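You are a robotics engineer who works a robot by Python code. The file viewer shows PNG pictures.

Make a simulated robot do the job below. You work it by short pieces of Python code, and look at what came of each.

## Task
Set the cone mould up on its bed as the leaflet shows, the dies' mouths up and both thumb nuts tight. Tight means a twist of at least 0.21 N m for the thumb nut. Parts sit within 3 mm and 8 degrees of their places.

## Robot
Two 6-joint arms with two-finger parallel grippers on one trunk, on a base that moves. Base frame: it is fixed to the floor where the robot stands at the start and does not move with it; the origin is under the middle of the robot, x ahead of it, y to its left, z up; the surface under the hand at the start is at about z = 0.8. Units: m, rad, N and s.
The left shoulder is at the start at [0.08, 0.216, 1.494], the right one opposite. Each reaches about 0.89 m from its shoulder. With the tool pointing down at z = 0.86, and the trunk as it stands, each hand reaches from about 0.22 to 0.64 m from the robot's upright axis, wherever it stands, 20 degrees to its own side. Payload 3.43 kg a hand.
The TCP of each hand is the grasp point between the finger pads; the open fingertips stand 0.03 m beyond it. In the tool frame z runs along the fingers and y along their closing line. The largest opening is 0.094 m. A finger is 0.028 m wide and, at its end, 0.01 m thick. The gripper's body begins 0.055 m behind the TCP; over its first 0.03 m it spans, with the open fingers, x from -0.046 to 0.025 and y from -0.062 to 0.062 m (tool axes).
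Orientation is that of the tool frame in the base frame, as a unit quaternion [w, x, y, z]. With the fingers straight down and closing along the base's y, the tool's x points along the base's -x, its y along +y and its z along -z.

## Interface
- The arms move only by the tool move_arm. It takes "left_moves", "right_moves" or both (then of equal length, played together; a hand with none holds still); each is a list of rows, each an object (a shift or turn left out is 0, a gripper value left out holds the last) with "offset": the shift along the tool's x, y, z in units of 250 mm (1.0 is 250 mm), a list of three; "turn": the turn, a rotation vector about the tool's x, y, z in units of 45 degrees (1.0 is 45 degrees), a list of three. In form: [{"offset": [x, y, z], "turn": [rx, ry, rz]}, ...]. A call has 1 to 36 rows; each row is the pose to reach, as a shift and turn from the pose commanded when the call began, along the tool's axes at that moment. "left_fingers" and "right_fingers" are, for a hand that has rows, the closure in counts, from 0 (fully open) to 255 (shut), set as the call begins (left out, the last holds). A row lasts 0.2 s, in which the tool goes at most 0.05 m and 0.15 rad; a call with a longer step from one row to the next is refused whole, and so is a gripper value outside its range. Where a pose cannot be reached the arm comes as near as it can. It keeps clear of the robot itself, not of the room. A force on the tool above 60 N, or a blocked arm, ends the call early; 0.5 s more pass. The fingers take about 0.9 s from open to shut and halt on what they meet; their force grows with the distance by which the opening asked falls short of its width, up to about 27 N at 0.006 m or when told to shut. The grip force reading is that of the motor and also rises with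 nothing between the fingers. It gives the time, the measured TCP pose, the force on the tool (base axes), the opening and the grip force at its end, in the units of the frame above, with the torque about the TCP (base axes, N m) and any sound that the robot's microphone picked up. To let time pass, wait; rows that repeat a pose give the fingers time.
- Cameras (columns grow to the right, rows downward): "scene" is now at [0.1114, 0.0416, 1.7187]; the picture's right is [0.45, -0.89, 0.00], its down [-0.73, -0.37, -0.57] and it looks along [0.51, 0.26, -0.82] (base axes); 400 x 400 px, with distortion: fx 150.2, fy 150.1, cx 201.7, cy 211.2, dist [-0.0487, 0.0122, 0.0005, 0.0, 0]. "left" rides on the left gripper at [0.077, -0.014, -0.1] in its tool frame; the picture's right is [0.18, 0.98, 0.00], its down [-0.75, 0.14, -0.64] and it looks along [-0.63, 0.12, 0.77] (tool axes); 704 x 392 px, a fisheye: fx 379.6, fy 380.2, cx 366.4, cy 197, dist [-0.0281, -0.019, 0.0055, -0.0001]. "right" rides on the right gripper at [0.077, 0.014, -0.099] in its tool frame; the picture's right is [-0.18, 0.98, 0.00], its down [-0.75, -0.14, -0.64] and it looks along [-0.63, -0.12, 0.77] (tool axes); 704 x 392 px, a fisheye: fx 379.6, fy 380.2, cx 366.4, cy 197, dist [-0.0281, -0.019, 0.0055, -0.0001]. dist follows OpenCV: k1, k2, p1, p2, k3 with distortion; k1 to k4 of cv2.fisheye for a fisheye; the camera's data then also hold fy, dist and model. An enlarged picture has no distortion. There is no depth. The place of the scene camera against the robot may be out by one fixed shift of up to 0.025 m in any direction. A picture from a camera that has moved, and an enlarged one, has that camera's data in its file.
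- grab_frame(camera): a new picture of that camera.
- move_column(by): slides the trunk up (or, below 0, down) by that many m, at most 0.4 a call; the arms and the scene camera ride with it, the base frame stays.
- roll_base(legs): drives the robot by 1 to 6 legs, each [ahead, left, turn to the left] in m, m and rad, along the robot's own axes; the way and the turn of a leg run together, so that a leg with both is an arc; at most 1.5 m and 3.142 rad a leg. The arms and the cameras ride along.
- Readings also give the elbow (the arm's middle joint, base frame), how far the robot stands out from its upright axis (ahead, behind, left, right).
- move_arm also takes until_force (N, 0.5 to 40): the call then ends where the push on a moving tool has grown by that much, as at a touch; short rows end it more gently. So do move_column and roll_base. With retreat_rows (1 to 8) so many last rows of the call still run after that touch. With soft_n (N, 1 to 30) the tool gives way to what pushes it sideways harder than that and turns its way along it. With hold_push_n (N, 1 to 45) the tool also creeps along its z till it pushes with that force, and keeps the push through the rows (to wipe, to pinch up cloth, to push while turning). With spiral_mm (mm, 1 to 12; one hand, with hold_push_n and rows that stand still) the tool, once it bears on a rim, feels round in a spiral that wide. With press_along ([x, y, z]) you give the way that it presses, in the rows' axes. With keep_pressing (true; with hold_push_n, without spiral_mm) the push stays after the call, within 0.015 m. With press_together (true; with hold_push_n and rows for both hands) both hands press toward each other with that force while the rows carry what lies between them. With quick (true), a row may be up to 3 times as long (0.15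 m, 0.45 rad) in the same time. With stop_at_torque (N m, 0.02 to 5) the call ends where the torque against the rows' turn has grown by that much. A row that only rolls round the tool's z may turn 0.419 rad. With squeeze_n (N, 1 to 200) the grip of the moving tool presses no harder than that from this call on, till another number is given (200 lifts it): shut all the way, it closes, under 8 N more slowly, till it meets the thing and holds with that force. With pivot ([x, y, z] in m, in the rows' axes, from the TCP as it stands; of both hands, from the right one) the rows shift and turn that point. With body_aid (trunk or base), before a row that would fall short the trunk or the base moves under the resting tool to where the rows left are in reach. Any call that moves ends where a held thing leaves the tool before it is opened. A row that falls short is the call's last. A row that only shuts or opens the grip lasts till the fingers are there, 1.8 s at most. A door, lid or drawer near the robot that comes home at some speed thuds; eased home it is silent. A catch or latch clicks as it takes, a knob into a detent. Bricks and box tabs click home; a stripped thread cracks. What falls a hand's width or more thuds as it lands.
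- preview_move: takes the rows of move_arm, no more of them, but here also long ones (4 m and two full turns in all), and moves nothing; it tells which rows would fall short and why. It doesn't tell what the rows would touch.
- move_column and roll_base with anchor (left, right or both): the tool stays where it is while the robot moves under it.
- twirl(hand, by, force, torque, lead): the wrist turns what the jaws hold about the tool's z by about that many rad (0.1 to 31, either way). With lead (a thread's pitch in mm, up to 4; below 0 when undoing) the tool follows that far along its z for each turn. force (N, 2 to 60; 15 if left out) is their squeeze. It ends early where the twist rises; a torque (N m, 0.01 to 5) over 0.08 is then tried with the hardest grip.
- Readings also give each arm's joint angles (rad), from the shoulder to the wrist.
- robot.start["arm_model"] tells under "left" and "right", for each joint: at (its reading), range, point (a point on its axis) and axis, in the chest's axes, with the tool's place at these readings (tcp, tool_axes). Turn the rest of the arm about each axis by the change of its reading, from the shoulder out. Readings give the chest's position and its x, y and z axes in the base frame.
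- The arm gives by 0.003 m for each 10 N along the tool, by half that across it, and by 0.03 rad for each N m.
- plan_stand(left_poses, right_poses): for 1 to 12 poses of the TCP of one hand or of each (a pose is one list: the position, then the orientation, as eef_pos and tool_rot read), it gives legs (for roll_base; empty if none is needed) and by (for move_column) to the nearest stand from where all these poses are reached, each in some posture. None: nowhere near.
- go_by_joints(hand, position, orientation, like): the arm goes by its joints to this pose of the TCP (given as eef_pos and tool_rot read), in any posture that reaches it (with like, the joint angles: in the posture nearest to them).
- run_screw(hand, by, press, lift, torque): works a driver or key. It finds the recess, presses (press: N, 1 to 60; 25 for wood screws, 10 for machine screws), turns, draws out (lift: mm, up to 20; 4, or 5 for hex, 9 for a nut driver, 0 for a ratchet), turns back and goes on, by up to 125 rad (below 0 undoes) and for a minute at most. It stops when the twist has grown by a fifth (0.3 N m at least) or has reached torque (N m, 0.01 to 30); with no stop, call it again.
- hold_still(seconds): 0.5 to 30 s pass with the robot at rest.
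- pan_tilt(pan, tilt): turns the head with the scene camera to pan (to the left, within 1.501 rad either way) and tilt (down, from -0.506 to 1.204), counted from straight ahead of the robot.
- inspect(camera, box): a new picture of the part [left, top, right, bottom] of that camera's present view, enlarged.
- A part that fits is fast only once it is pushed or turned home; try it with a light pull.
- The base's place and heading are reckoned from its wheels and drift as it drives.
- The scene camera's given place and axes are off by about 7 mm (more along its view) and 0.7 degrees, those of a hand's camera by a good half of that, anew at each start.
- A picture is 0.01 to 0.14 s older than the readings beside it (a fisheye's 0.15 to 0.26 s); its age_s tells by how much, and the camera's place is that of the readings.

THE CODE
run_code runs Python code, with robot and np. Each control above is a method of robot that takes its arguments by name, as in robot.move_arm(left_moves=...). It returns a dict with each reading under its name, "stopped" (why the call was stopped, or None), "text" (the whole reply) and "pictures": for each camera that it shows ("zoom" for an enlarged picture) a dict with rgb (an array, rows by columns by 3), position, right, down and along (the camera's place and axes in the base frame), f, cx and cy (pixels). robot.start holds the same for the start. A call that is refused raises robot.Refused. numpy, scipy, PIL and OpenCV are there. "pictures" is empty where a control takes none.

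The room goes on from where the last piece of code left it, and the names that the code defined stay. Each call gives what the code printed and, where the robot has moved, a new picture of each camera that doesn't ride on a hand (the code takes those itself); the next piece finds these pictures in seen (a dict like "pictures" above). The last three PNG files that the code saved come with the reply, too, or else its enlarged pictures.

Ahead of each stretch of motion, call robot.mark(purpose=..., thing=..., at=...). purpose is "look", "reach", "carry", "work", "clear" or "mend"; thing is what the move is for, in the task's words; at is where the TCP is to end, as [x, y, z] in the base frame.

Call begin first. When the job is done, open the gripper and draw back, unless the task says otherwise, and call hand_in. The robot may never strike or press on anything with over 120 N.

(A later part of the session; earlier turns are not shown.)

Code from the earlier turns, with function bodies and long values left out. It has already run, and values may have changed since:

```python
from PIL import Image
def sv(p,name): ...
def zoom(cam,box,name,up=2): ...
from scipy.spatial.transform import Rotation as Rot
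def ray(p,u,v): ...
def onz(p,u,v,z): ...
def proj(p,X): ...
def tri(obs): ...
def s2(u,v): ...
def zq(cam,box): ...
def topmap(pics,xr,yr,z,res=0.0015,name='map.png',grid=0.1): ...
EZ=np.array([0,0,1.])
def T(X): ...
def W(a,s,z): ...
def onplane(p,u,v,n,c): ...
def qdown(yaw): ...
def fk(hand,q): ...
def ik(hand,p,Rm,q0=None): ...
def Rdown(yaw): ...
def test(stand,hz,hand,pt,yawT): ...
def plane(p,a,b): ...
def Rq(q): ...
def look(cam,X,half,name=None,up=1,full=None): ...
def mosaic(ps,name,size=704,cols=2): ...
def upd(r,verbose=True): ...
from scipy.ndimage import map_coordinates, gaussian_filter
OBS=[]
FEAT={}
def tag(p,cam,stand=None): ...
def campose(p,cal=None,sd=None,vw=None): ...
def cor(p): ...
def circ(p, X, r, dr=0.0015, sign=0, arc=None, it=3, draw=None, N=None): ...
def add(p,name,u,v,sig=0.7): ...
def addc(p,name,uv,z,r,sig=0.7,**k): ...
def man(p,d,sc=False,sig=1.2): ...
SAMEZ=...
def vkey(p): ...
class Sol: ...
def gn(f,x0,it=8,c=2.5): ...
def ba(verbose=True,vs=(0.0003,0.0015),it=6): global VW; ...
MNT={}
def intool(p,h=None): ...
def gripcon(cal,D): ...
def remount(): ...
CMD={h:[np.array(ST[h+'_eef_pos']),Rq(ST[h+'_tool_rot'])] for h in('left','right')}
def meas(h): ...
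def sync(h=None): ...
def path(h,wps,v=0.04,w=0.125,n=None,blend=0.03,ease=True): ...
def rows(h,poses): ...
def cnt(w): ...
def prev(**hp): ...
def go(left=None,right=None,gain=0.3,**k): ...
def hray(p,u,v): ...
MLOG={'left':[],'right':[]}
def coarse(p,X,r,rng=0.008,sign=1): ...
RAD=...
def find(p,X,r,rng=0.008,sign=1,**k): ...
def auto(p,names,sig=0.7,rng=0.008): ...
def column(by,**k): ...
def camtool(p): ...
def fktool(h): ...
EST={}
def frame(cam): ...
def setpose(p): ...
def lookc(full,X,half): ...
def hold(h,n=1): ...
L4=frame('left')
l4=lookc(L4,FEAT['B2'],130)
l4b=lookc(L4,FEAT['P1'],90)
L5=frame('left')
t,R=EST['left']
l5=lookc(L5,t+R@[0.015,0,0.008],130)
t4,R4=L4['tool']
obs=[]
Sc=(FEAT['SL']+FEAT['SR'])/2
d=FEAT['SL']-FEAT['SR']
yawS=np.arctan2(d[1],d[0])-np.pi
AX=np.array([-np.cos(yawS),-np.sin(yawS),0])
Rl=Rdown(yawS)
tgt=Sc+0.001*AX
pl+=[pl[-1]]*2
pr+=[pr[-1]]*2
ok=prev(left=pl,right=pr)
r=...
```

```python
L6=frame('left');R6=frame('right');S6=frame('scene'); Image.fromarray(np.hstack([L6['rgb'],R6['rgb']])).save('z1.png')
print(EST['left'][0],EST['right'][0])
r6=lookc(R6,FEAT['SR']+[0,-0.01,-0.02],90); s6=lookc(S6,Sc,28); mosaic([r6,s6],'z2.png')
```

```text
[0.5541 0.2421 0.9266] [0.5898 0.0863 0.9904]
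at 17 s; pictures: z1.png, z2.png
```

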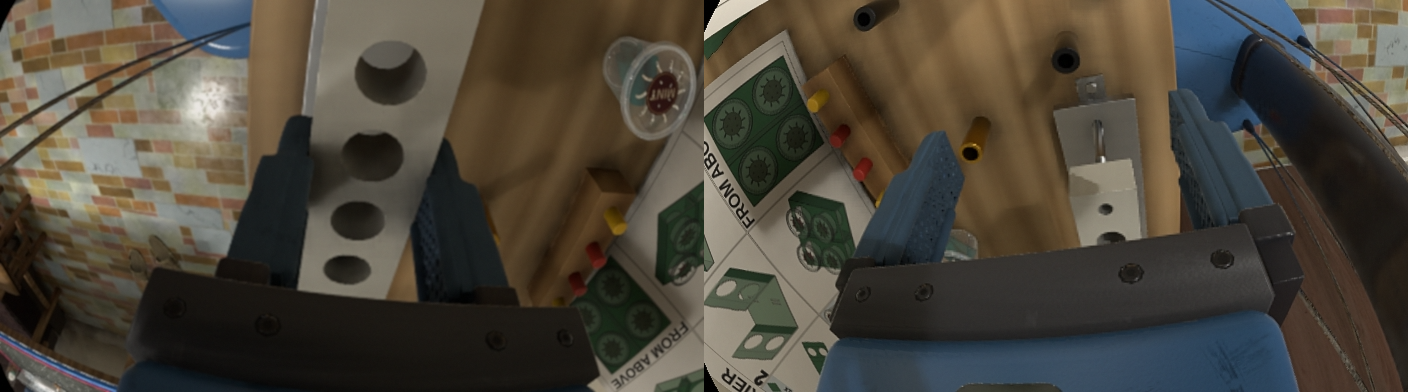

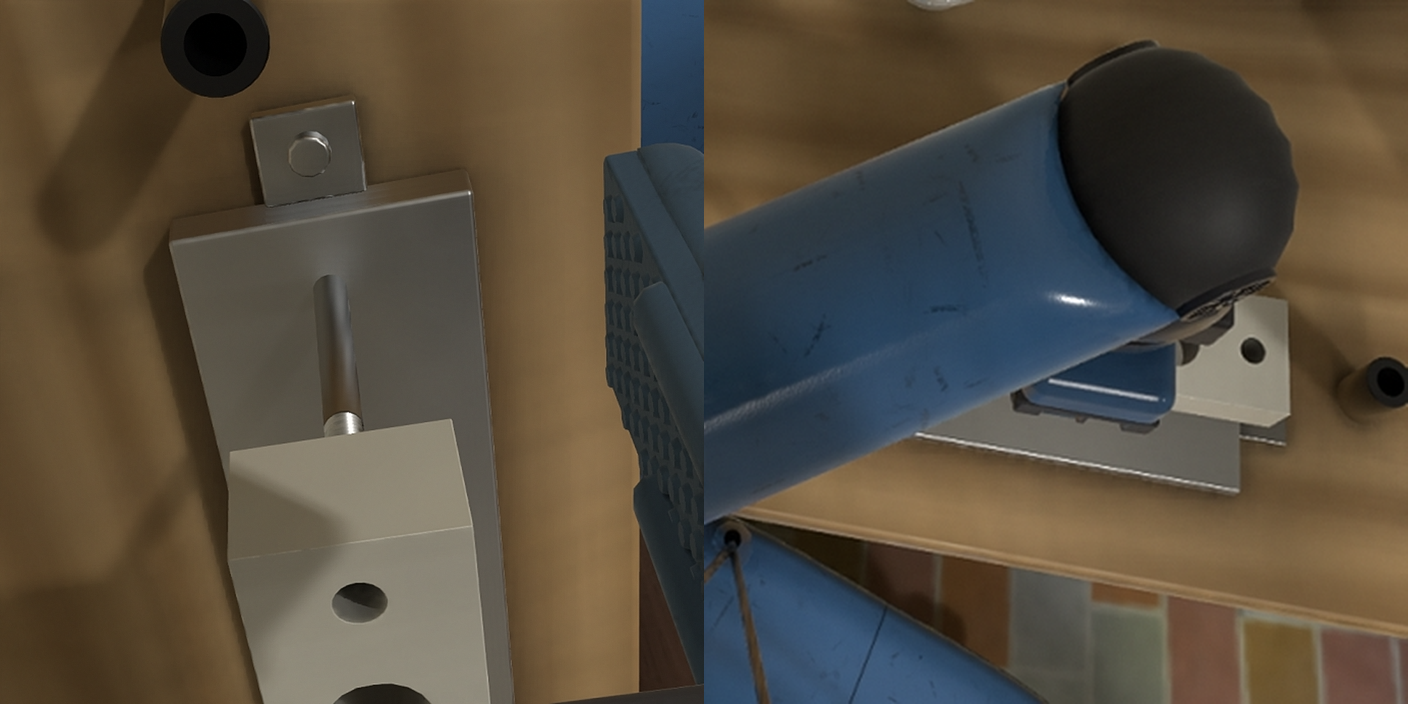

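```python
auto(r6,['K1']); man(r6,dict(cFR=(170,243),cNR=(470,193),scR=(309.5,156.5)),sig=1.5)
r6b=lookc(R6,FEAT['G1'],40);auto(r6b,['G1']); r6c=lookc(R6,FEAT['K2'],35);auto(r6c,['K2'])
s6b=lookc(S6,FEAT['SR']+[0.02,-0.02,0],20); auto(s6b,['K1','G1'],sig=0.4)
t,R=EST['left']; H5=t+R@[-0.001-0.076,0,0.0081]; H0=t+R@[0.075,0,0.0081]; print('pred',H5,H0)
for p in (r6,s6b):
    w,X,rr,res=find(p,H5,0.0047); print(X,rr,res); add(p,'H5',*w,0.5)
FEAT['H5']=H5
l6=lookc(L6,FEAT['N1'],60); r6d=lookc(R6,FEAT['N2'],60); l6b=lookc(L6,t+R@[0.04,-0.02,0.0081],60)
ba(verbose=['SL','SR','H5','K1','G1','K2','cFR','cNR','cFL','cNL'],vs=(0.0005,0.0015))
for k,v in list(VW.items())[-3:]: print(k[0],v*1e3)
for p in (l6,r6d): print([proj(cor(p),FEAT['N%d'%i])[0].round(0) for i in range(4)])
mosaic([l6,r6d,l6b,s6b['dbg']],'z1.png')
```

```text
right K1 d mm [-0.5 -1.2] r 5.74 res 0.001 
right G1 d mm [-0.4 -1. ] r 6.93 res 0.002 
right K2 d mm [-0.4 -1.1] r 5.74 res 0.001 
scene K1 d mm [1.8 0.5] r 5.63 res 0.02 
scene G1 d mm [ 6.6 -6.5] r 7.09 res 0.431 REJECT
pred [0.5653 0.166  0.9181] [0.5432 0.3164 0.9188]
[0.5659 0.1664 0.9181] 0.004795333924068129 0.0200571257172686
[0.5685 0.1677 0.9181] 0.004709949946276314 0.02016918756166759
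cost 56.7 n 480 225
left [ 0.8 -7.   0.   1.3 -7.8 10.8] +- [0.2 0.7 1.  1.5 1.1 1.2]
right [ 5.8  1.2 -7.1 -4.7 -2.9  0.4] +- [0.2 0.7 1.  1.7 1.2 1.1]
scene [-17.8  -1.6  20.4  -0.4 -12.4   5.6] +- [2.2 1.6 1.5 1.7 2.3 1.7]
{0: array([-0.0019,  0.0005, -0.002 ]), 2: array([-0.0034, -0.0043,  0.0036])}
G1 [0.6702 0.1682 0.8454] [0.4 0.4 1.2] T [0.6888 0.0552 0.8454]
H5 [0.5663 0.1668 0.9177] [0.5 0.5 1.2] T [0.5861 0.071  0.9177]
K1 [0.5891 0.0944 0.8454] [0.5 0.5 1.2] T [ 0.5966 -0.0042  0.8454]
K2 [0.7339 0.0427 0.8453] [0.5 0.5 1.2] T [ 0.7309 -0.0791  0.8453]
SL [0.5439 0.3158 0.8793] [0.5 0.5 1.2] T [0.5885 0.2217 0.8793]
SR [0.5662 0.1657 0.8792] [0.5 0.5 1.2] T [0.5858 0.0699 0.8792]
cFL [0.5747 0.3392 0.8089] [0.5 0.5 1.2] T [0.6228 0.2397 0.8089]
cFR [0.6027 0.1526 0.809 ] [0.5 0.5 1.2] T [0.6196 0.051  0.809 ]
cNL [0.507  0.3291 0.8087] [0.5 0.5 1.2] T [0.5543 0.2409 0.8087]
cNR [0.535  0.1425 0.809 ] [0.5 0.5 1.2] T [0.5512 0.0522 0.809 ]
right [-0.2189  0.2159 -0.1924  0.8053  0.398  -0.5121]
right [ 0.2587  0.2634 -0.2133  0.1312 -0.1885 -0.3422]
scene [-0.2257 -0.0825 -0.0427 -0.4954  1.3176 -0.1077]
[array([381., 184.]), array([279., 310.]), array([196., 413.]), array([128., 499.])]
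[array([641., 630.]), array([538., 516.]), array([417., 384.]), array([273., 228.])]
at 17 s; pictures: z1.png
```

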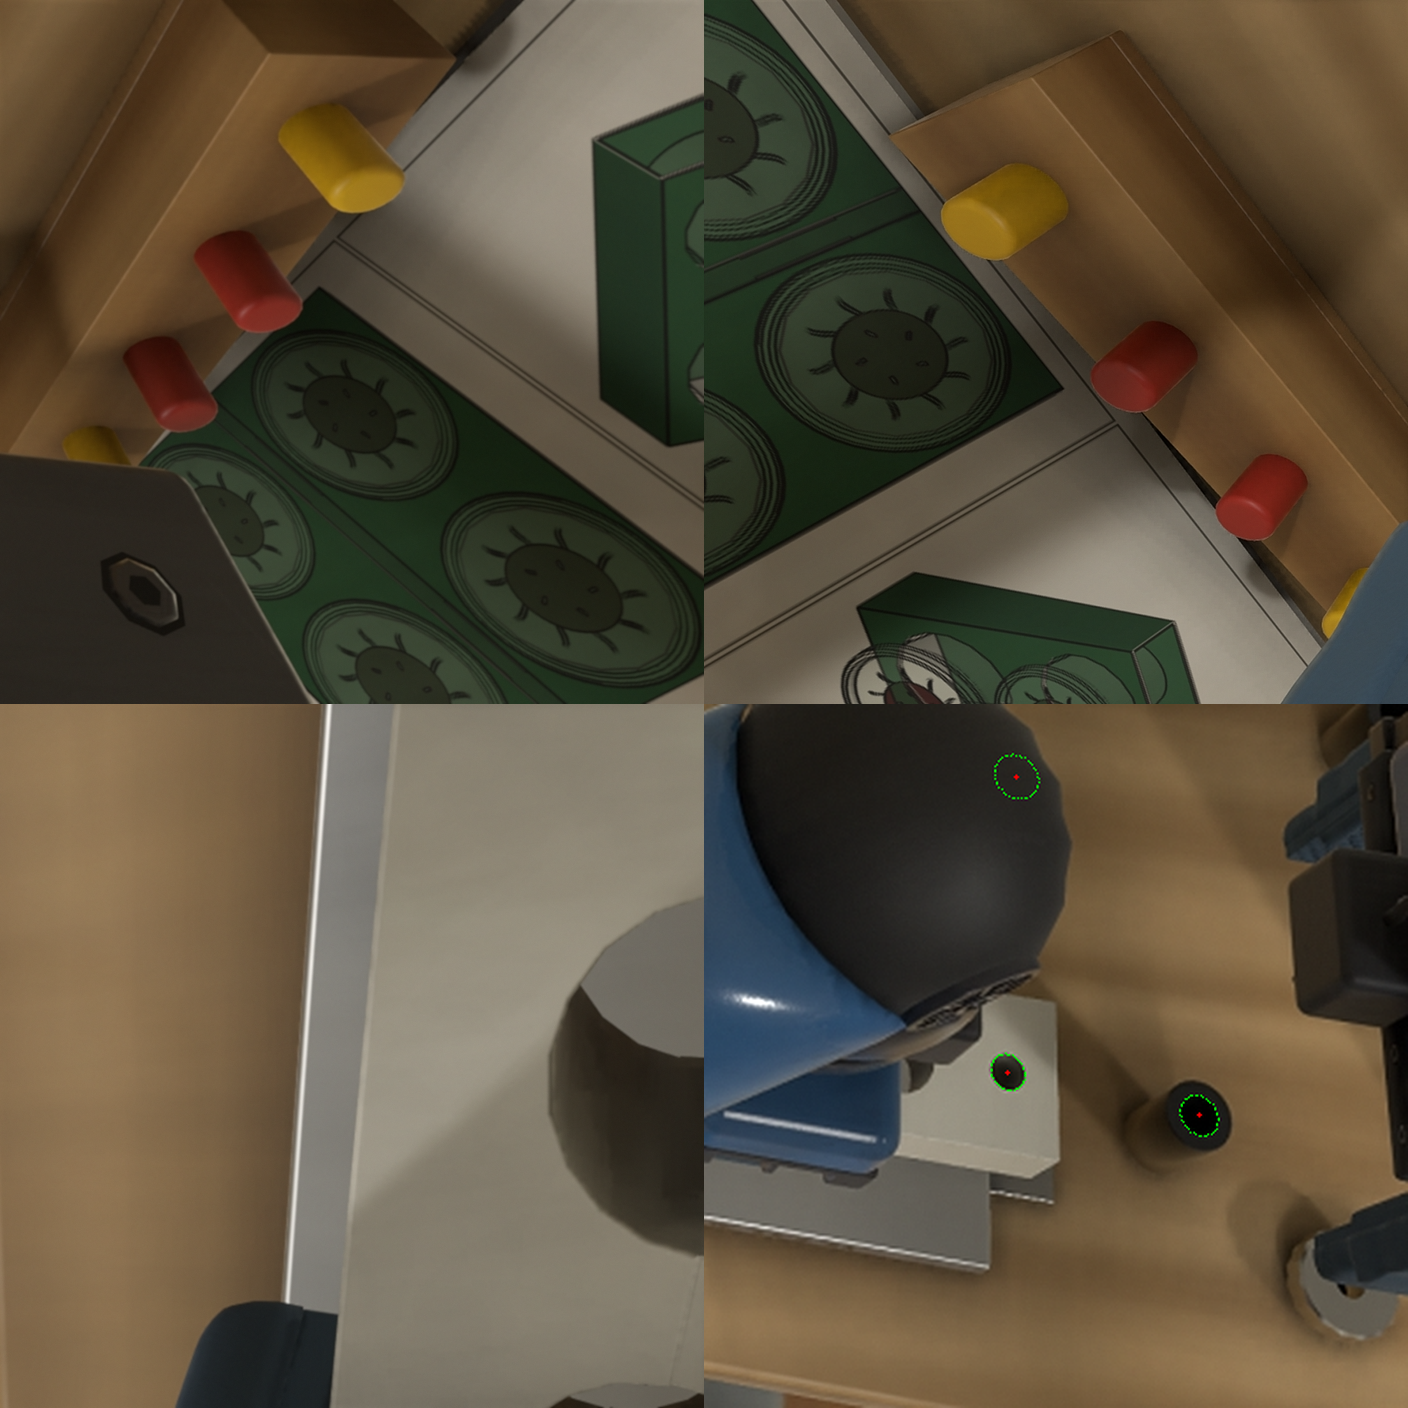

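```python
def ang(a,b): d=a-b; return np.degrees(np.arctan2(d[1],d[0]))
NA=np.cross(AX,EZ)  # across the bed, away from the robot
g=l6b['rgb'].astype(float).sum(2); pts=[]
for v in range(10,580,30):
    u0=int(327-39*v/595); s=g[v,u0-10:u0+10]; w=np.clip(s-s.max()*0.85,0,None); pts.append(onz(cor(l6b),u0-10+(w*np.arange(20)).sum()/w.sum(),v,0.809))
pts=np.array(pts); print('bed edge',ang(pts[0],pts[-1]),'offset from H axis',[( (q-H5)@NA*1e3).round(2) for q in pts[[0,-1]]],'bed half',(FEAT['cNR']-FEAT['SR'])@NA,(FEAT['cNL']-FEAT['SL'])@NA)
print('block axis',ang(H0,H5),'studs',ang(FEAT['SL'],FEAT['SR']),'bed edge fit',ang(FEAT['cNL'],FEAT['cNR']))
q=cor(r6); print('right cam ends',ang(onz(q,229,561,0.9177),onz(q,471,526,0.9177)),ang(onz(q,230,452,0.8877),onz(q,452,419,0.8877)),ang(onz(q,170,243,0.809),onz(q,470,193,0.809)))
print('sides',ang(onz(q,486,700,0.9177),onz(q,471,526,0.9177)),ang(onz(q,261,700,0.9177),onz(q,229,561,0.9177)),ang(onz(q,512,700,0.809),onz(q,470,193,0.809)))
print('bottom mid',(onz(q,230,452,0.8877)+onz(q,452,419,0.8877))/2,'top mid',(onz(q,229,561,0.9177)+onz(q,471,526,0.9177))/2)
print('stud dia',np.linalg.norm(onz(q,324,425,0.865)-onz(q,363,425,0.865)), 'stud base',onz(q,331,291,0.809))
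```

```text
bed edge 98.36150308894351 offset from H axis [np.float64(-34.4), np.float64(-34.53)] bed half -0.03428367102594493 -0.034492307171100765
block axis 98.3485336800476 studs 98.48605861619667 bed edge fit 98.54949552911803
right cam ends 8.631833170014884 8.205995219145912 8.094695142120358
sides 97.89311685124228 97.51754946626153 98.44633160754547
bottom mid [0.5678 0.152  0.8877] top mid [0.568  0.153  0.9177]
stud dia 0.007978428774729625 stud base [0.5653 0.1662 0.809 ]
at 17 s; pictures: none, as the robot has not moved
```

```python
man(l6,dict(N0=(372,188),N1=(273,313),N2=(190,416)),sig=2.5); man(r6d,dict(N1=(540,519),N2=(419,387),N3=(274,230)),sig=2.5)
CMD['left']=list(EST['left']); p=CMD['left'][0]+[0.0001,-0.0006,0]
pl=path('left',[([p[0],p[1],0.920],Rl),([p[0],p[1],0.843],Rl)],v=0.005,blend=0,ease=False)
r=go(left=pl,until_force=7); print(r['text'][-300:])
```

```text
t 19.0 stopped: stopped in row 6 (left hand): the force on the tool changed by as much as was asked; the commanded pose now lies on the row's line, as far along as the tool got chest z 1.4952 {"left joints allow a turn about the tool's z of": [2.443, -3.491], 'stopped in row 6 (left hand)': "the force on the tool changed by as much as was asked; the commanded pose now lies on the row's line, as far along as the tool got"}
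  left [0.5543 0.2397 0.9059] err mm [ 0.1 -1.8 62.9] mrad [-4.  1. -4.] F [0.6, -0.3, -2.5] M [0.01, -0.01, -0.01] open 0.042 grip 27.1
3, 0.285, 1.4952]
chest axes: [[0.9856, -0.1688, -0.0008], [0.1688, 0.9856, 0.0001], [0.0008, -0.0003, 1.0]]
head pan, tilt: [0.473, 0.962]
stopped in row 6 (left hand): the force on the tool changed by as much as was asked; the commanded pose now lies on the row's line, as far along as the tool got
at 19 s; pictures: scene
```

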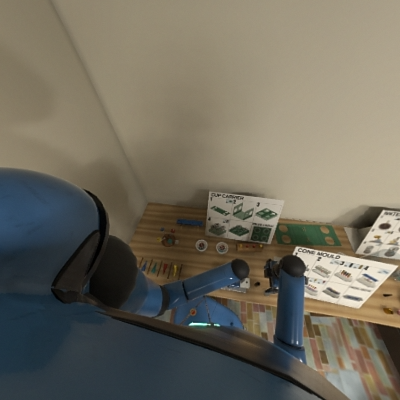

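```python
L7=frame('left');R7=frame('right'); t,R=EST['left']; print(t,Rot.from_matrix(R@Rl.T).as_rotvec())
l7=lookc(L7,t+R@[0.015,0,0.008],130)
for x in (0.044,0.014,-0.016,-0.046):
    w,X,rr,res=find(l7,t+R@[x,0,0.0081],0.0104); print(R.T@(X-t),rr)
r7=lookc(R7,FEAT['SR']+[0,-0.01,-0.02],90); print(find(r7,t+R@[-0.077,0,0.0081],0.0047)[1:],FEAT['SR']); mosaic([l7,r7],'z1.png')
```

```text
[0.5535 0.2405 0.9063] [-0.0041  0.0006 -0.0028]
[0.0436 0.     0.0081] 0.010420067334243823
[0.0139 0.     0.0081] 0.010379439587272516
[-0.0158 -0.0001  0.0081] 0.010358990164164982
[-0.0453 -0.0001  0.0081] 0.010323983985688916
(array([0.5653, 0.1642, 0.8985]), np.float64(0.004746203448836376), 0.03800340983800164) [0.5662 0.1657 0.8792]
at 19 s; pictures: z1.png
```

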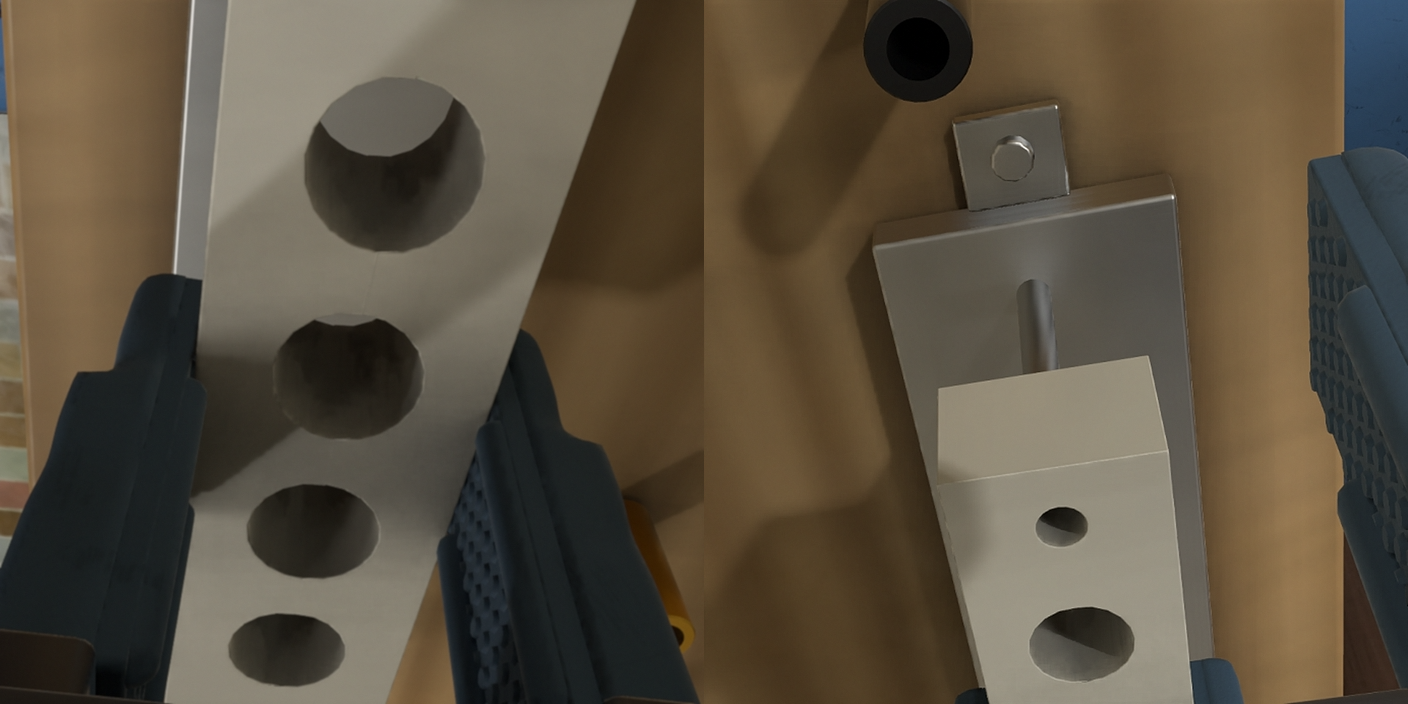

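```python
CMD['left']=list(EST['left']); p=CMD['left'][0]+[0.0005,0.0006,0]
Rm=Rot.from_rotvec([0.002,0,0.0015]).as_matrix()@CMD['left'][1]
pl=path('left',[([p[0],p[1],0.895],Rm),([p[0],p[1],0.8445],Rm)],v=0.005,blend=0,ease=False)
r=go(left=pl,until_force=10)
```

```text
t 22.4 stopped: stopped in row 13 (left hand): the force on the tool changed by as much as was asked; the commanded pose now lies on the row's line, as far along as the tool got chest z 1.4941 {"left joints allow a turn about the tool's z of": [2.443, -3.491], 'stopped in row 13 (left hand)': "the force on the tool changed by as much as was asked; the commanded pose now lies on the row's line, as far along as the tool got"}
  left [0.556  0.242  0.8507] err mm [2.  0.9 6.2] mrad [-2.  0. -2.] F [0.4, -1.3, -2.5] M [0.08, 0.01, 0.0] open 0.042 grip 26.7
at 22 s; pictures: scene
```

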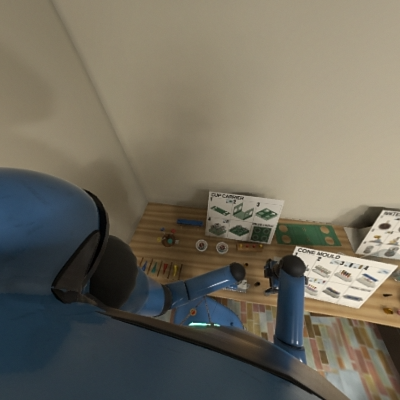

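```python
L7=frame('left');R7=frame('right'); t,R=EST['left']; print(t,Rot.from_matrix(R@Rl.T).as_rotvec())
l7=lookc(L7,t+R@[0.015,0,0.008],130)
for x in (0.044,0.014,-0.016,-0.046):
    w,X,rr,res=find(l7,t+R@[x,0,0.0081],0.0104); print(R.T@(X-t),rr)
r7=lookc(R7,FEAT['SR']+[0,-0.005,-0.04],65); mosaic([l7,r7],'z1.png')
for z in (0.809,0.811,0.839): print(z,proj(cor(r7),[np.r_[(FEAT['SR']-0.014*AX+k*0.021*NA)[:2],z] for k in (1,-1)]).round(0).tolist())
print(proj(cor(r7),[FEAT[n] for n in ('SR','cFR','cNR')]))
```

```text
[0.555  0.2417 0.8505] [-0.0034  0.0009 -0.0021]
[0.0436 0.0001 0.0081] 0.010403000587638656
[0.0138 0.     0.0081] 0.010369352740258917
[-0.0158 -0.0001  0.0081] 0.010354139127486079
[-0.0453 -0.0001  0.0081] 0.0103138774573055
0.809 [[195.0, 244.0], [452.0, 200.0]]
0.811 [[195.0, 250.0], [453.0, 206.0]]
0.839 [[193.0, 339.0], [471.0, 293.0]]
[[359.2007 549.7802]
 [110.2049 233.8522]
 [532.6495 160.8316]]
at 22 s; pictures: z1.png
```

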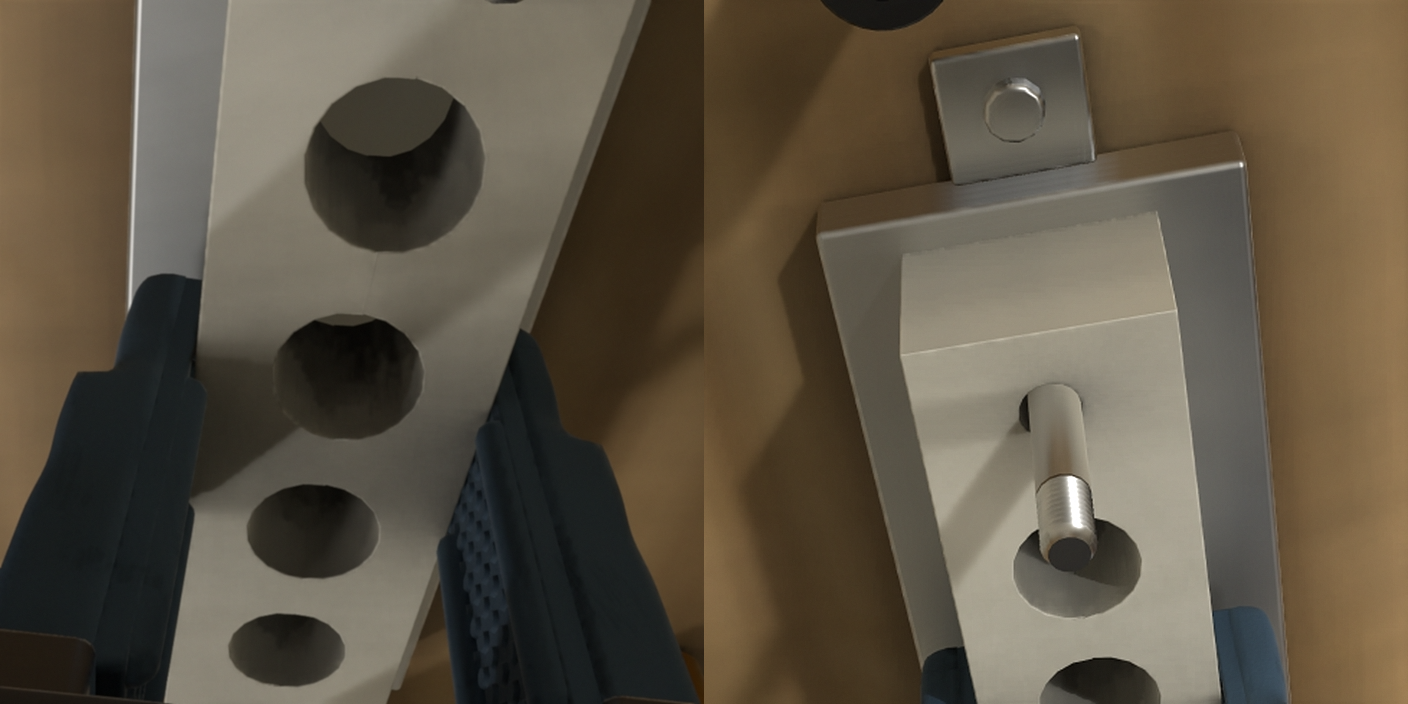

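```python
man(r7,dict(SR=(366,554),cFR=(114,237),cNR=(541,164)),sig=1.5)
CMD['left']=list(EST['left']); p=CMD['left'][0]+[-0.0004,-0.0005,-0.003]
r=go(left=[(p,CMD['left'][1])])
robot.mark(purpose='clear',thing='die block of the cone mould',at=W(0.60,0.33,0.99).tolist())
r=go(left=hold('left'),left_fingers=cnt(0.07),gain=0)
p=CMD['left'][0]
pl=path('left',[([p[0],p[1],0.945],Rl),(W(0.60,0.33,1.0),Rl)],n=10,blend=0.03); pl+=[pl[-1]]*2
CMD['right']=list(EST['right']); Rr=Rdown(yawS+np.pi)
g=np.r_[FEAT['K1'][:2],0.8454-0.0125+0.03]
pr=path('right',[(g+[0,0,0.05],Rr),(g,Rr)],n=10,blend=0.02); pr+=[pr[-1]]*2
ok=prev(left=pl,right=pr)
if 'every row is in reach' in ok:
    robot.mark(purpose='reach',thing='black die',at=g.tolist())
    r=go(left=pl,right=pr,right_fingers=cnt(0.042))
```

```text
t 22.9 stopped: None chest z 1.4953 {"left joints allow a turn about the tool's z of": [2.443, -3.491]}
  left [0.5543 0.2414 0.8503] err mm [-0.3  0.2  2.8] mrad [ 1. -1.  1.] F [-0.3, 2.8, 7.5] M [0.13, -0.19, 0.12] open 0.042 grip 27.1
t 24.7 stopped: None chest z 1.4944 {'left_mean force': [0.01, 0.04, -0.34], 'right_mean force': [0.03, -0.06, -0.02], "left joints allow a turn about the tool's z of": [2.443, -3.491]}
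  left [0.5549 0.241  0.8501] err mm [ 0.4 -0.2  1.8] mrad [ 0. -1.  1.] F [0.1, -0.1, 0.8] M [-0.01, 0.0, 0.02] open 0.0698 grip 0.0
every row is in reach
t 27.2 stopped: None chest z 1.4944 {'left_mean force': [-0.04, 0.02, 0.22], 'right_mean force': [0.12, 0.32, -0.12], "left joints allow a turn about the tool's z of": [1.92, -4.014], "right joints allow a turn about the tool's z of": [4.538, -1.396]}
  left [0.5355 0.4232 1.    ] err mm [-1.8 -1.3 -0. ] mrad [1. 2. 8.] F [-0.2, 0.4, 0.0] M [-0.02, 0.01, 0.01] open 0.0698 grip 0.0
  right [0.5908 0.0961 0.8624] err mm [ 1.7  1.7 -0.5] mrad [ 3. -3. -2.] F [-0.4, 0.3, -0.2] M [0.02, -0.01, 0.01] open 0.0423 grip 0.2
at 27 s; pictures: scene
```

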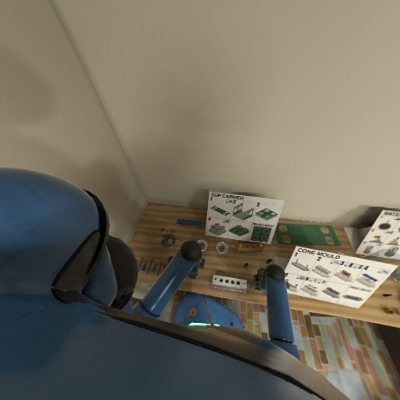

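```python
L8=frame('left');R8=frame('right');S8=frame('scene'); Image.fromarray(np.hstack([L8['rgb'],R8['rgb']])).save('z1.png'); print(EST['right'][0],EST['left'][0])
r8=lookc(R8,FEAT['K1']+[0,0,-0.015],75); auto(r8,['K1'])
Sc=(FEAT['SL']+FEAT['SR'])/2
for i in range(4): FEAT['D%d'%i]=np.r_[(Sc+AX*(0.045-0.03*i))[:2],0.839]; RAD['D%d'%i]=0.0104
SAMEZ.append(['D0','D1','D2','D3'])
l8=lookc(L8,Sc+[0,0,-0.035],85); auto(l8,['D1','D2','D3'])
s8=lookc(S8,Sc+[0,0,-0.035],22); auto(s8,['D0','D1','D2','D3'],sig=0.4)
br=np.clip(255*(r8['rgb']/255.)**0.45,0,255).astype(np.uint8)
mosaic([br,l8['dbg'],s8['dbg']],'z2.png')
```

```text
[0.5898 0.0958 0.8624] [0.5352 0.4241 0.9997]
right K1 d mm [-0.9  0. ] r 5.71 res 0.001 
left D1 d mm [-0.3 -2.6] r 10.46 res 0.059 
left D2 d mm [-0.4 -2.7] r 10.45 res 0.041 
left D3 d mm [-0.5 -2.8] r 10.44 res 0.06 
scene D0 d mm [2.6 0.4] r 10.42 res 0.021 
scene D1 d mm [2.4 0.3] r 10.42 res 0.022 
scene D2 d mm [2.3 0.2] r 10.43 res 0.02 
scene D3 d mm [2.2 0.1] r 10.42 res 0.022
at 27 s; pictures: z1.png, z2.png
```

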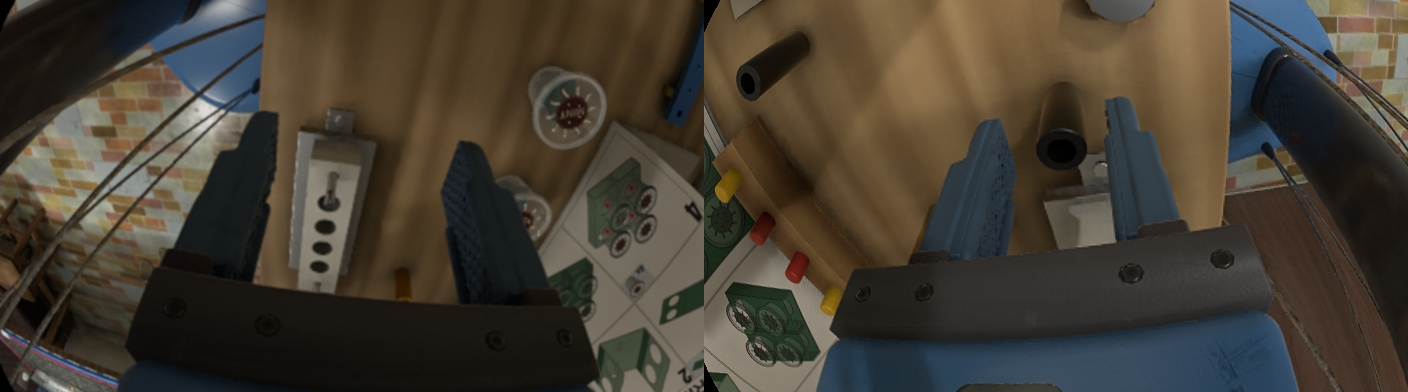

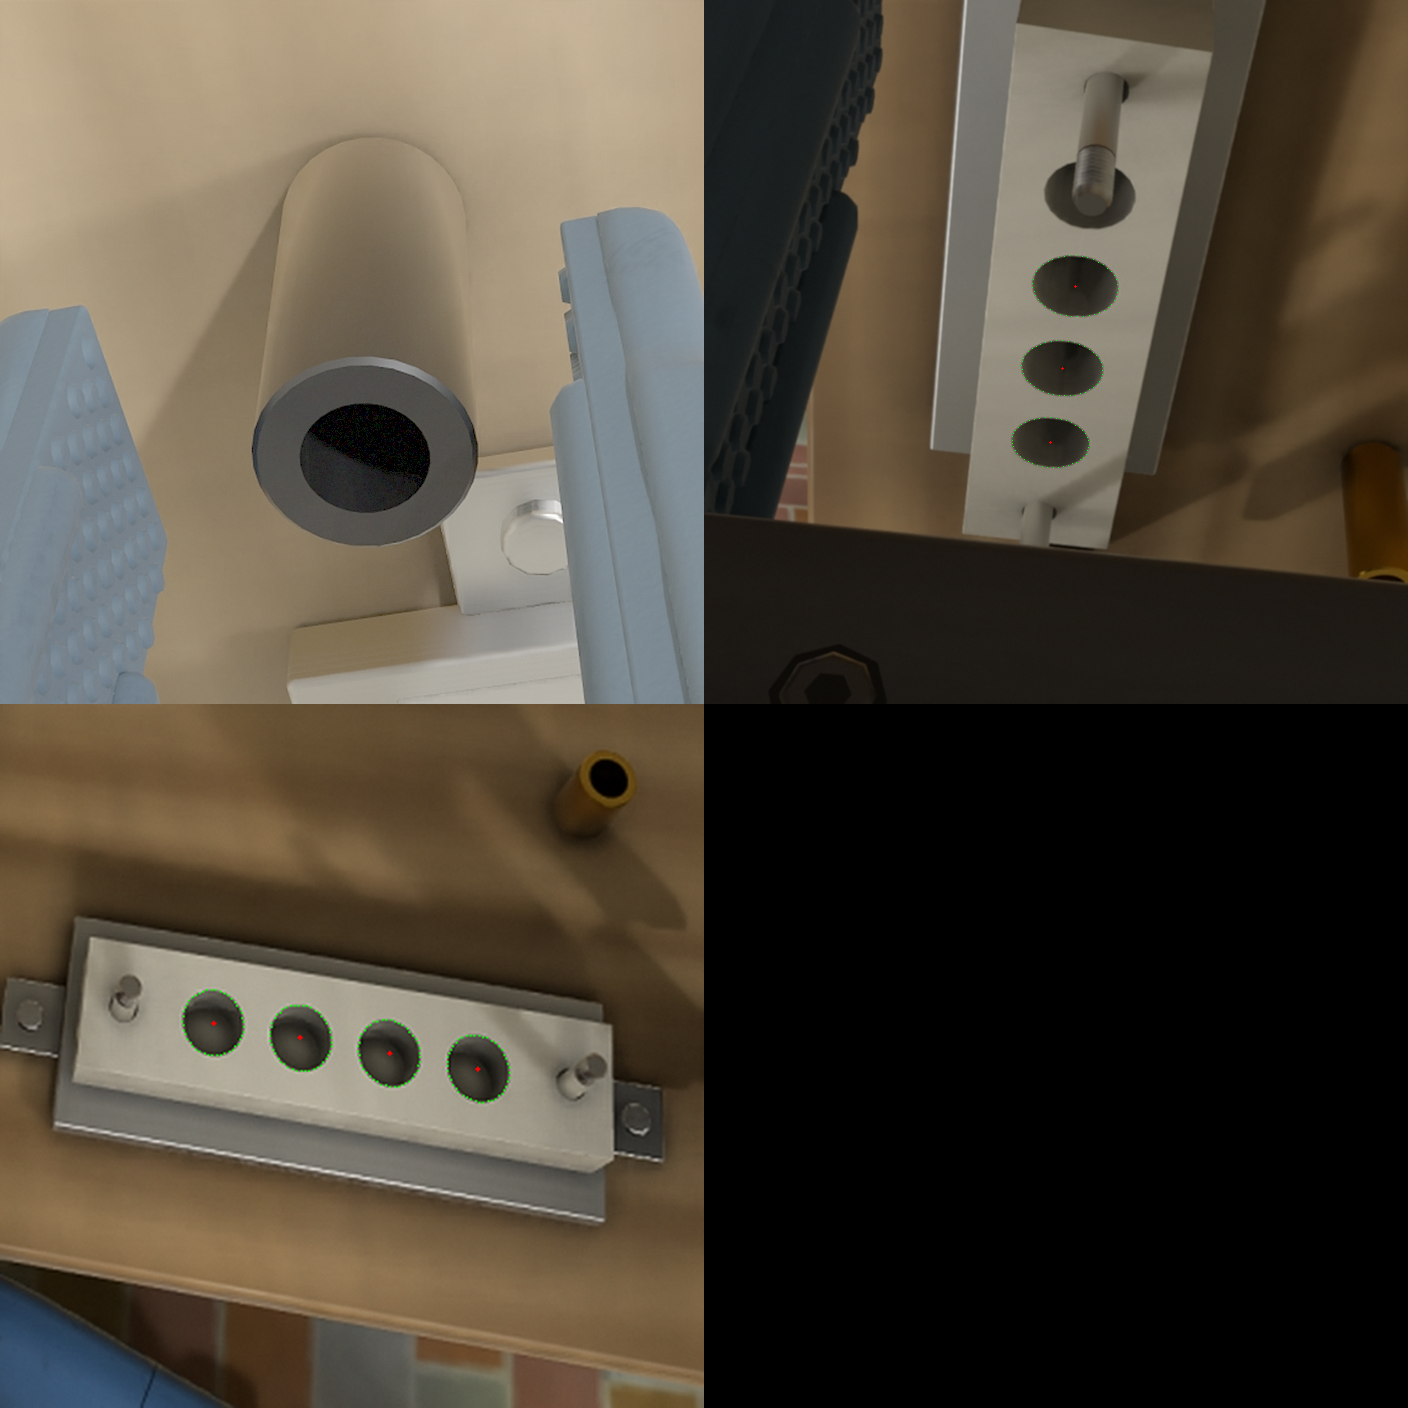

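```python
man(l8,dict(SL=(388,202),cNR=(228,449),cFR=(451,473)),sig=1.5)
k=400/704; man(s8,{n:((u+.5)*k-.5,(v+.5)*k-.5) for n,(u,v) in dict(SL=(130,283),SR=(595,362),scL=(30,311),scR=(637,415),cNL=(54,421),cNR=(604,517)).items()},sig=0.7); auto(s8,['G1'],sig=0.4)
l8b=lookc(L8,FEAT['P4'],35); auto(l8b,['P3','P4','P5'])
r8b=lookc(R8,FEAT['K2'],40); auto(r8b,['K2'])
ba(verbose=['SL','SR','K1','G1','K2','D0','D1','D2','D3','cNR','P0','P5'],vs=(0.0005,0.0015))
for k_,v in list(VW.items())[-3:]: print(k_[0],v*1e3)
acc=[]
for X in (W(0.715,-0.425,1.005),W(0.69,-0.41,0.965)):
    acc.append(lookc(S8,X,14))
ims=[np.clip(255*(a['rgb']/255.)**0.6,0,255).astype(np.uint8) for a in acc]
im=gaussian_filter(r6['rgb'].astype(float),(1.2,1.2,0))[0:110,160:270]; ims.append(np.clip(im*20,0,255).astype(np.uint8))
im=gaussian_filter(r6b['rgb'].astype(float),(1.5,1.5,0))[200:500,200:500]; ims.append(np.clip(255*(im/255)**0.4,0,255).astype(np.uint8))
mosaic(ims,'z1.png')
```

```text
scene G1 d mm [1.4 0.1] r 6.79 res 0.02 
left P3 d mm [-1.6 -1.1] r 1.92 res 0.04 
left P4 d mm [-1.8 -1. ] r 1.91 res 0.021 
left P5 d mm [-2. -1.] r 4.58 res 0.021 
right K2 d mm [-1.8  0.5] r 5.7 res 0.019 
cost 65.9 n 576 267
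left [ 0.8 -7.1 -1.1  0.8 -7.  10.5] +- [0.2 0.6 0.9 1.2 0.9 1. ]
right [ 5.8  1.2 -8.3 -5.5 -3.5  0.3] +- [0.2 0.7 0.9 1.5 1.1 0.9]
scene [-17.5  -1.5  18.9  -0.7 -13.1   5.2] +- [2.  1.5 1.3 1.5 2.  1.5]
{0: array([-0.0023,  0.0008, -0.0027]), 2: array([-0.0035, -0.004 ,  0.0033])}
D0 [0.5484 0.2854 0.8423] [0.4 0.4 1.2] T [0.588  0.1909 0.8423]
D1 [0.5526 0.2557 0.8423] [0.3 0.4 1.1] T [0.5872 0.1609 0.8423]
D2 [0.557  0.226  0.8423] [0.4 0.4 1.1] T [0.5866 0.131  0.8423]
D3 [0.5613 0.1963 0.8422] [0.4 0.4 1.1] T [0.586  0.101  0.8422]
G1 [0.6698 0.168  0.8458] [0.3 0.3 1.1] T [0.6883 0.0552 0.8458]
K1 [0.5885 0.0941 0.8458] [0.3 0.3 1.1] T [ 0.596  -0.0043  0.8458]
K2 [0.7335 0.0424 0.8457] [0.3 0.3 1.1] T [ 0.7304 -0.0793  0.8457]
P0 [0.837  0.6519 0.8185] [0.5 0.5 1.1] T [0.9331 0.5049 0.8185]
P5 [0.8644 0.5023 0.8183] [0.4 0.4 1.1] T [0.9355 0.3528 0.8183]
SL [0.5432 0.3158 0.8797] [0.3 0.4 1.1] T [0.5879 0.2218 0.8797]
SR [0.5656 0.1656 0.8797] [0.3 0.3 1.1] T [0.5852 0.07   0.8797]
cNR [0.5343 0.1424 0.8094] [0.3 0.4 1.1] T [0.5505 0.0522 0.8094]
right [ 0.2505 -0.1838  0.3088 -0.0072 -0.3798 -0.8349]
left [ 0.0519  0.1789  0.344  -0.3809 -0.5175  0.5913]
scene [-0.1311 -0.0553 -0.0607 -0.2591  1.1227  0.6003]
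at 27 s; pictures: z1.png
```

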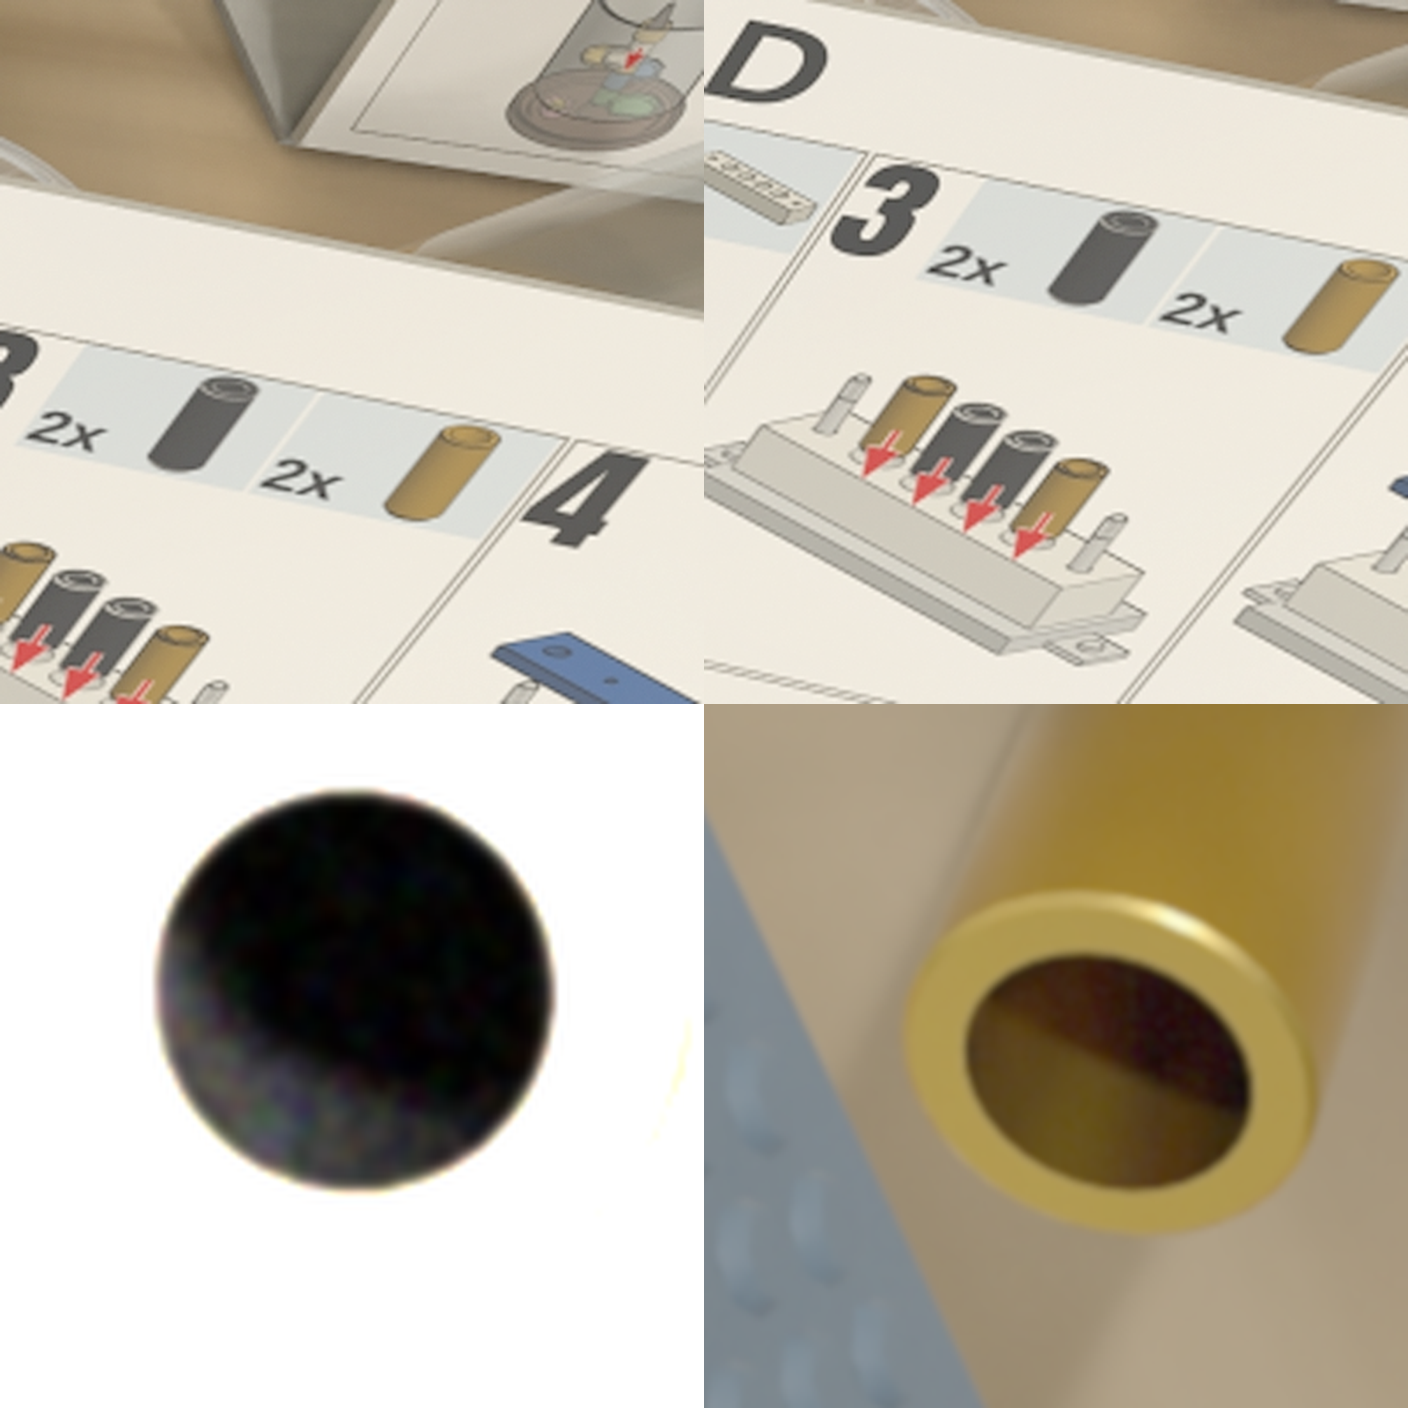

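```python
def vcor(p):  # tool pose of that picture after the fit's correction
    w=VW.get(vkey(p),np.zeros(6)); t,R=p['tool']; dR=Rot.from_rotvec(w[3:]).as_matrix(); c=np.array(p['position']); return [c+w[:3]+dR@(t-c),dR@R]
CMD['right']=vcor(r8); g=np.r_[FEAT['K1'][:2],0.8625]
r=go(right=[(g,Rr)]*6,right_fingers=255,gain=0.1)
assert 0.016<r['right_opening']<0.022
robot.mark(purpose='carry',thing='black die',at=[*FEAT['D1'][:2].tolist(),0.8745])
h=np.r_[FEAT['D1'][:2],0.914]
pr=path('right',[(np.r_[g[:2],0.965],Rr),(np.r_[h[:2],0.965],Rr),(h,Rr)],v=0.03,blend=0.025); pr+=[pr[-1]]*2
print([T(a[0]).round(3).tolist() for a in pr])
r=go(right=pr)
```

```text
t 28.5 stopped: None chest z 1.4944 {'left_mean force': [-0.28, -0.06, -0.05], 'right_mean force': [0.01, -0.38, 0.51], "right joints allow a turn about the tool's z of": [4.538, -1.396]}
  right [0.5888 0.0947 0.8632] err mm [0.3 0.6 0.7] mrad [-5. -3.  8.] F [-0.8, -0.9, 0.3] M [-0.04, 0.06, -0.02] open 0.0193 grip 27.1
[[0.596, -0.004, 0.87], [0.596, -0.004, 0.892], [0.596, -0.004, 0.921], [0.596, -0.003, 0.949], [0.595, 0.011, 0.964], [0.594, 0.038, 0.965], [0.592, 0.067, 0.965], [0.591, 0.096, 0.965], [0.589, 0.125, 0.965], [0.588, 0.151, 0.962], [0.587, 0.161, 0.943], [0.587, 0.161, 0.921], [0.587, 0.161, 0.914], [0.587, 0.161, 0.914], [0.587, 0.161, 0.914]]
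t 31.6 stopped: None chest z 1.4944 {'left_mean force': [0.09, 0.1, 0.09], 'right_mean force': [-0.24, -0.34, -1.29], "right joints allow a turn about the tool's z of": [4.014, -1.92]}
  right [0.552  0.254  0.9131] err mm [-0.6 -1.7 -0.9] mrad [ 2. -4.  5.] F [-1.1, -0.6, -1.1] M [-0.01, 0.01, 0.02] open 0.0193 grip 27.2
at 32 s; pictures: scene
```

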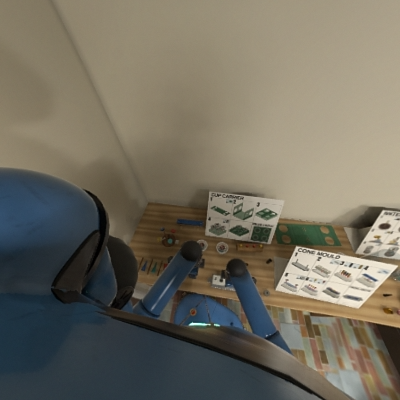

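```python
L9=frame('left');R9=frame('right'); Image.fromarray(np.hstack([L9['rgb'],R9['rgb']])).save('z1.png'); t,R=EST['right']; print(t,Rot.from_matrix(R@Rr.T).as_rotvec())
r9=lookc(R9,t+R@[0.01,0,0.06],90); l9=lookc(L9,FEAT['D1']+[0,0,0.015],50); mosaic([r9,l9],'z2.png')
```

```text
[0.5518 0.2547 0.9133] [ 0.0007 -0.0036  0.0039]
at 32 s; pictures: z1.png, z2.png
```

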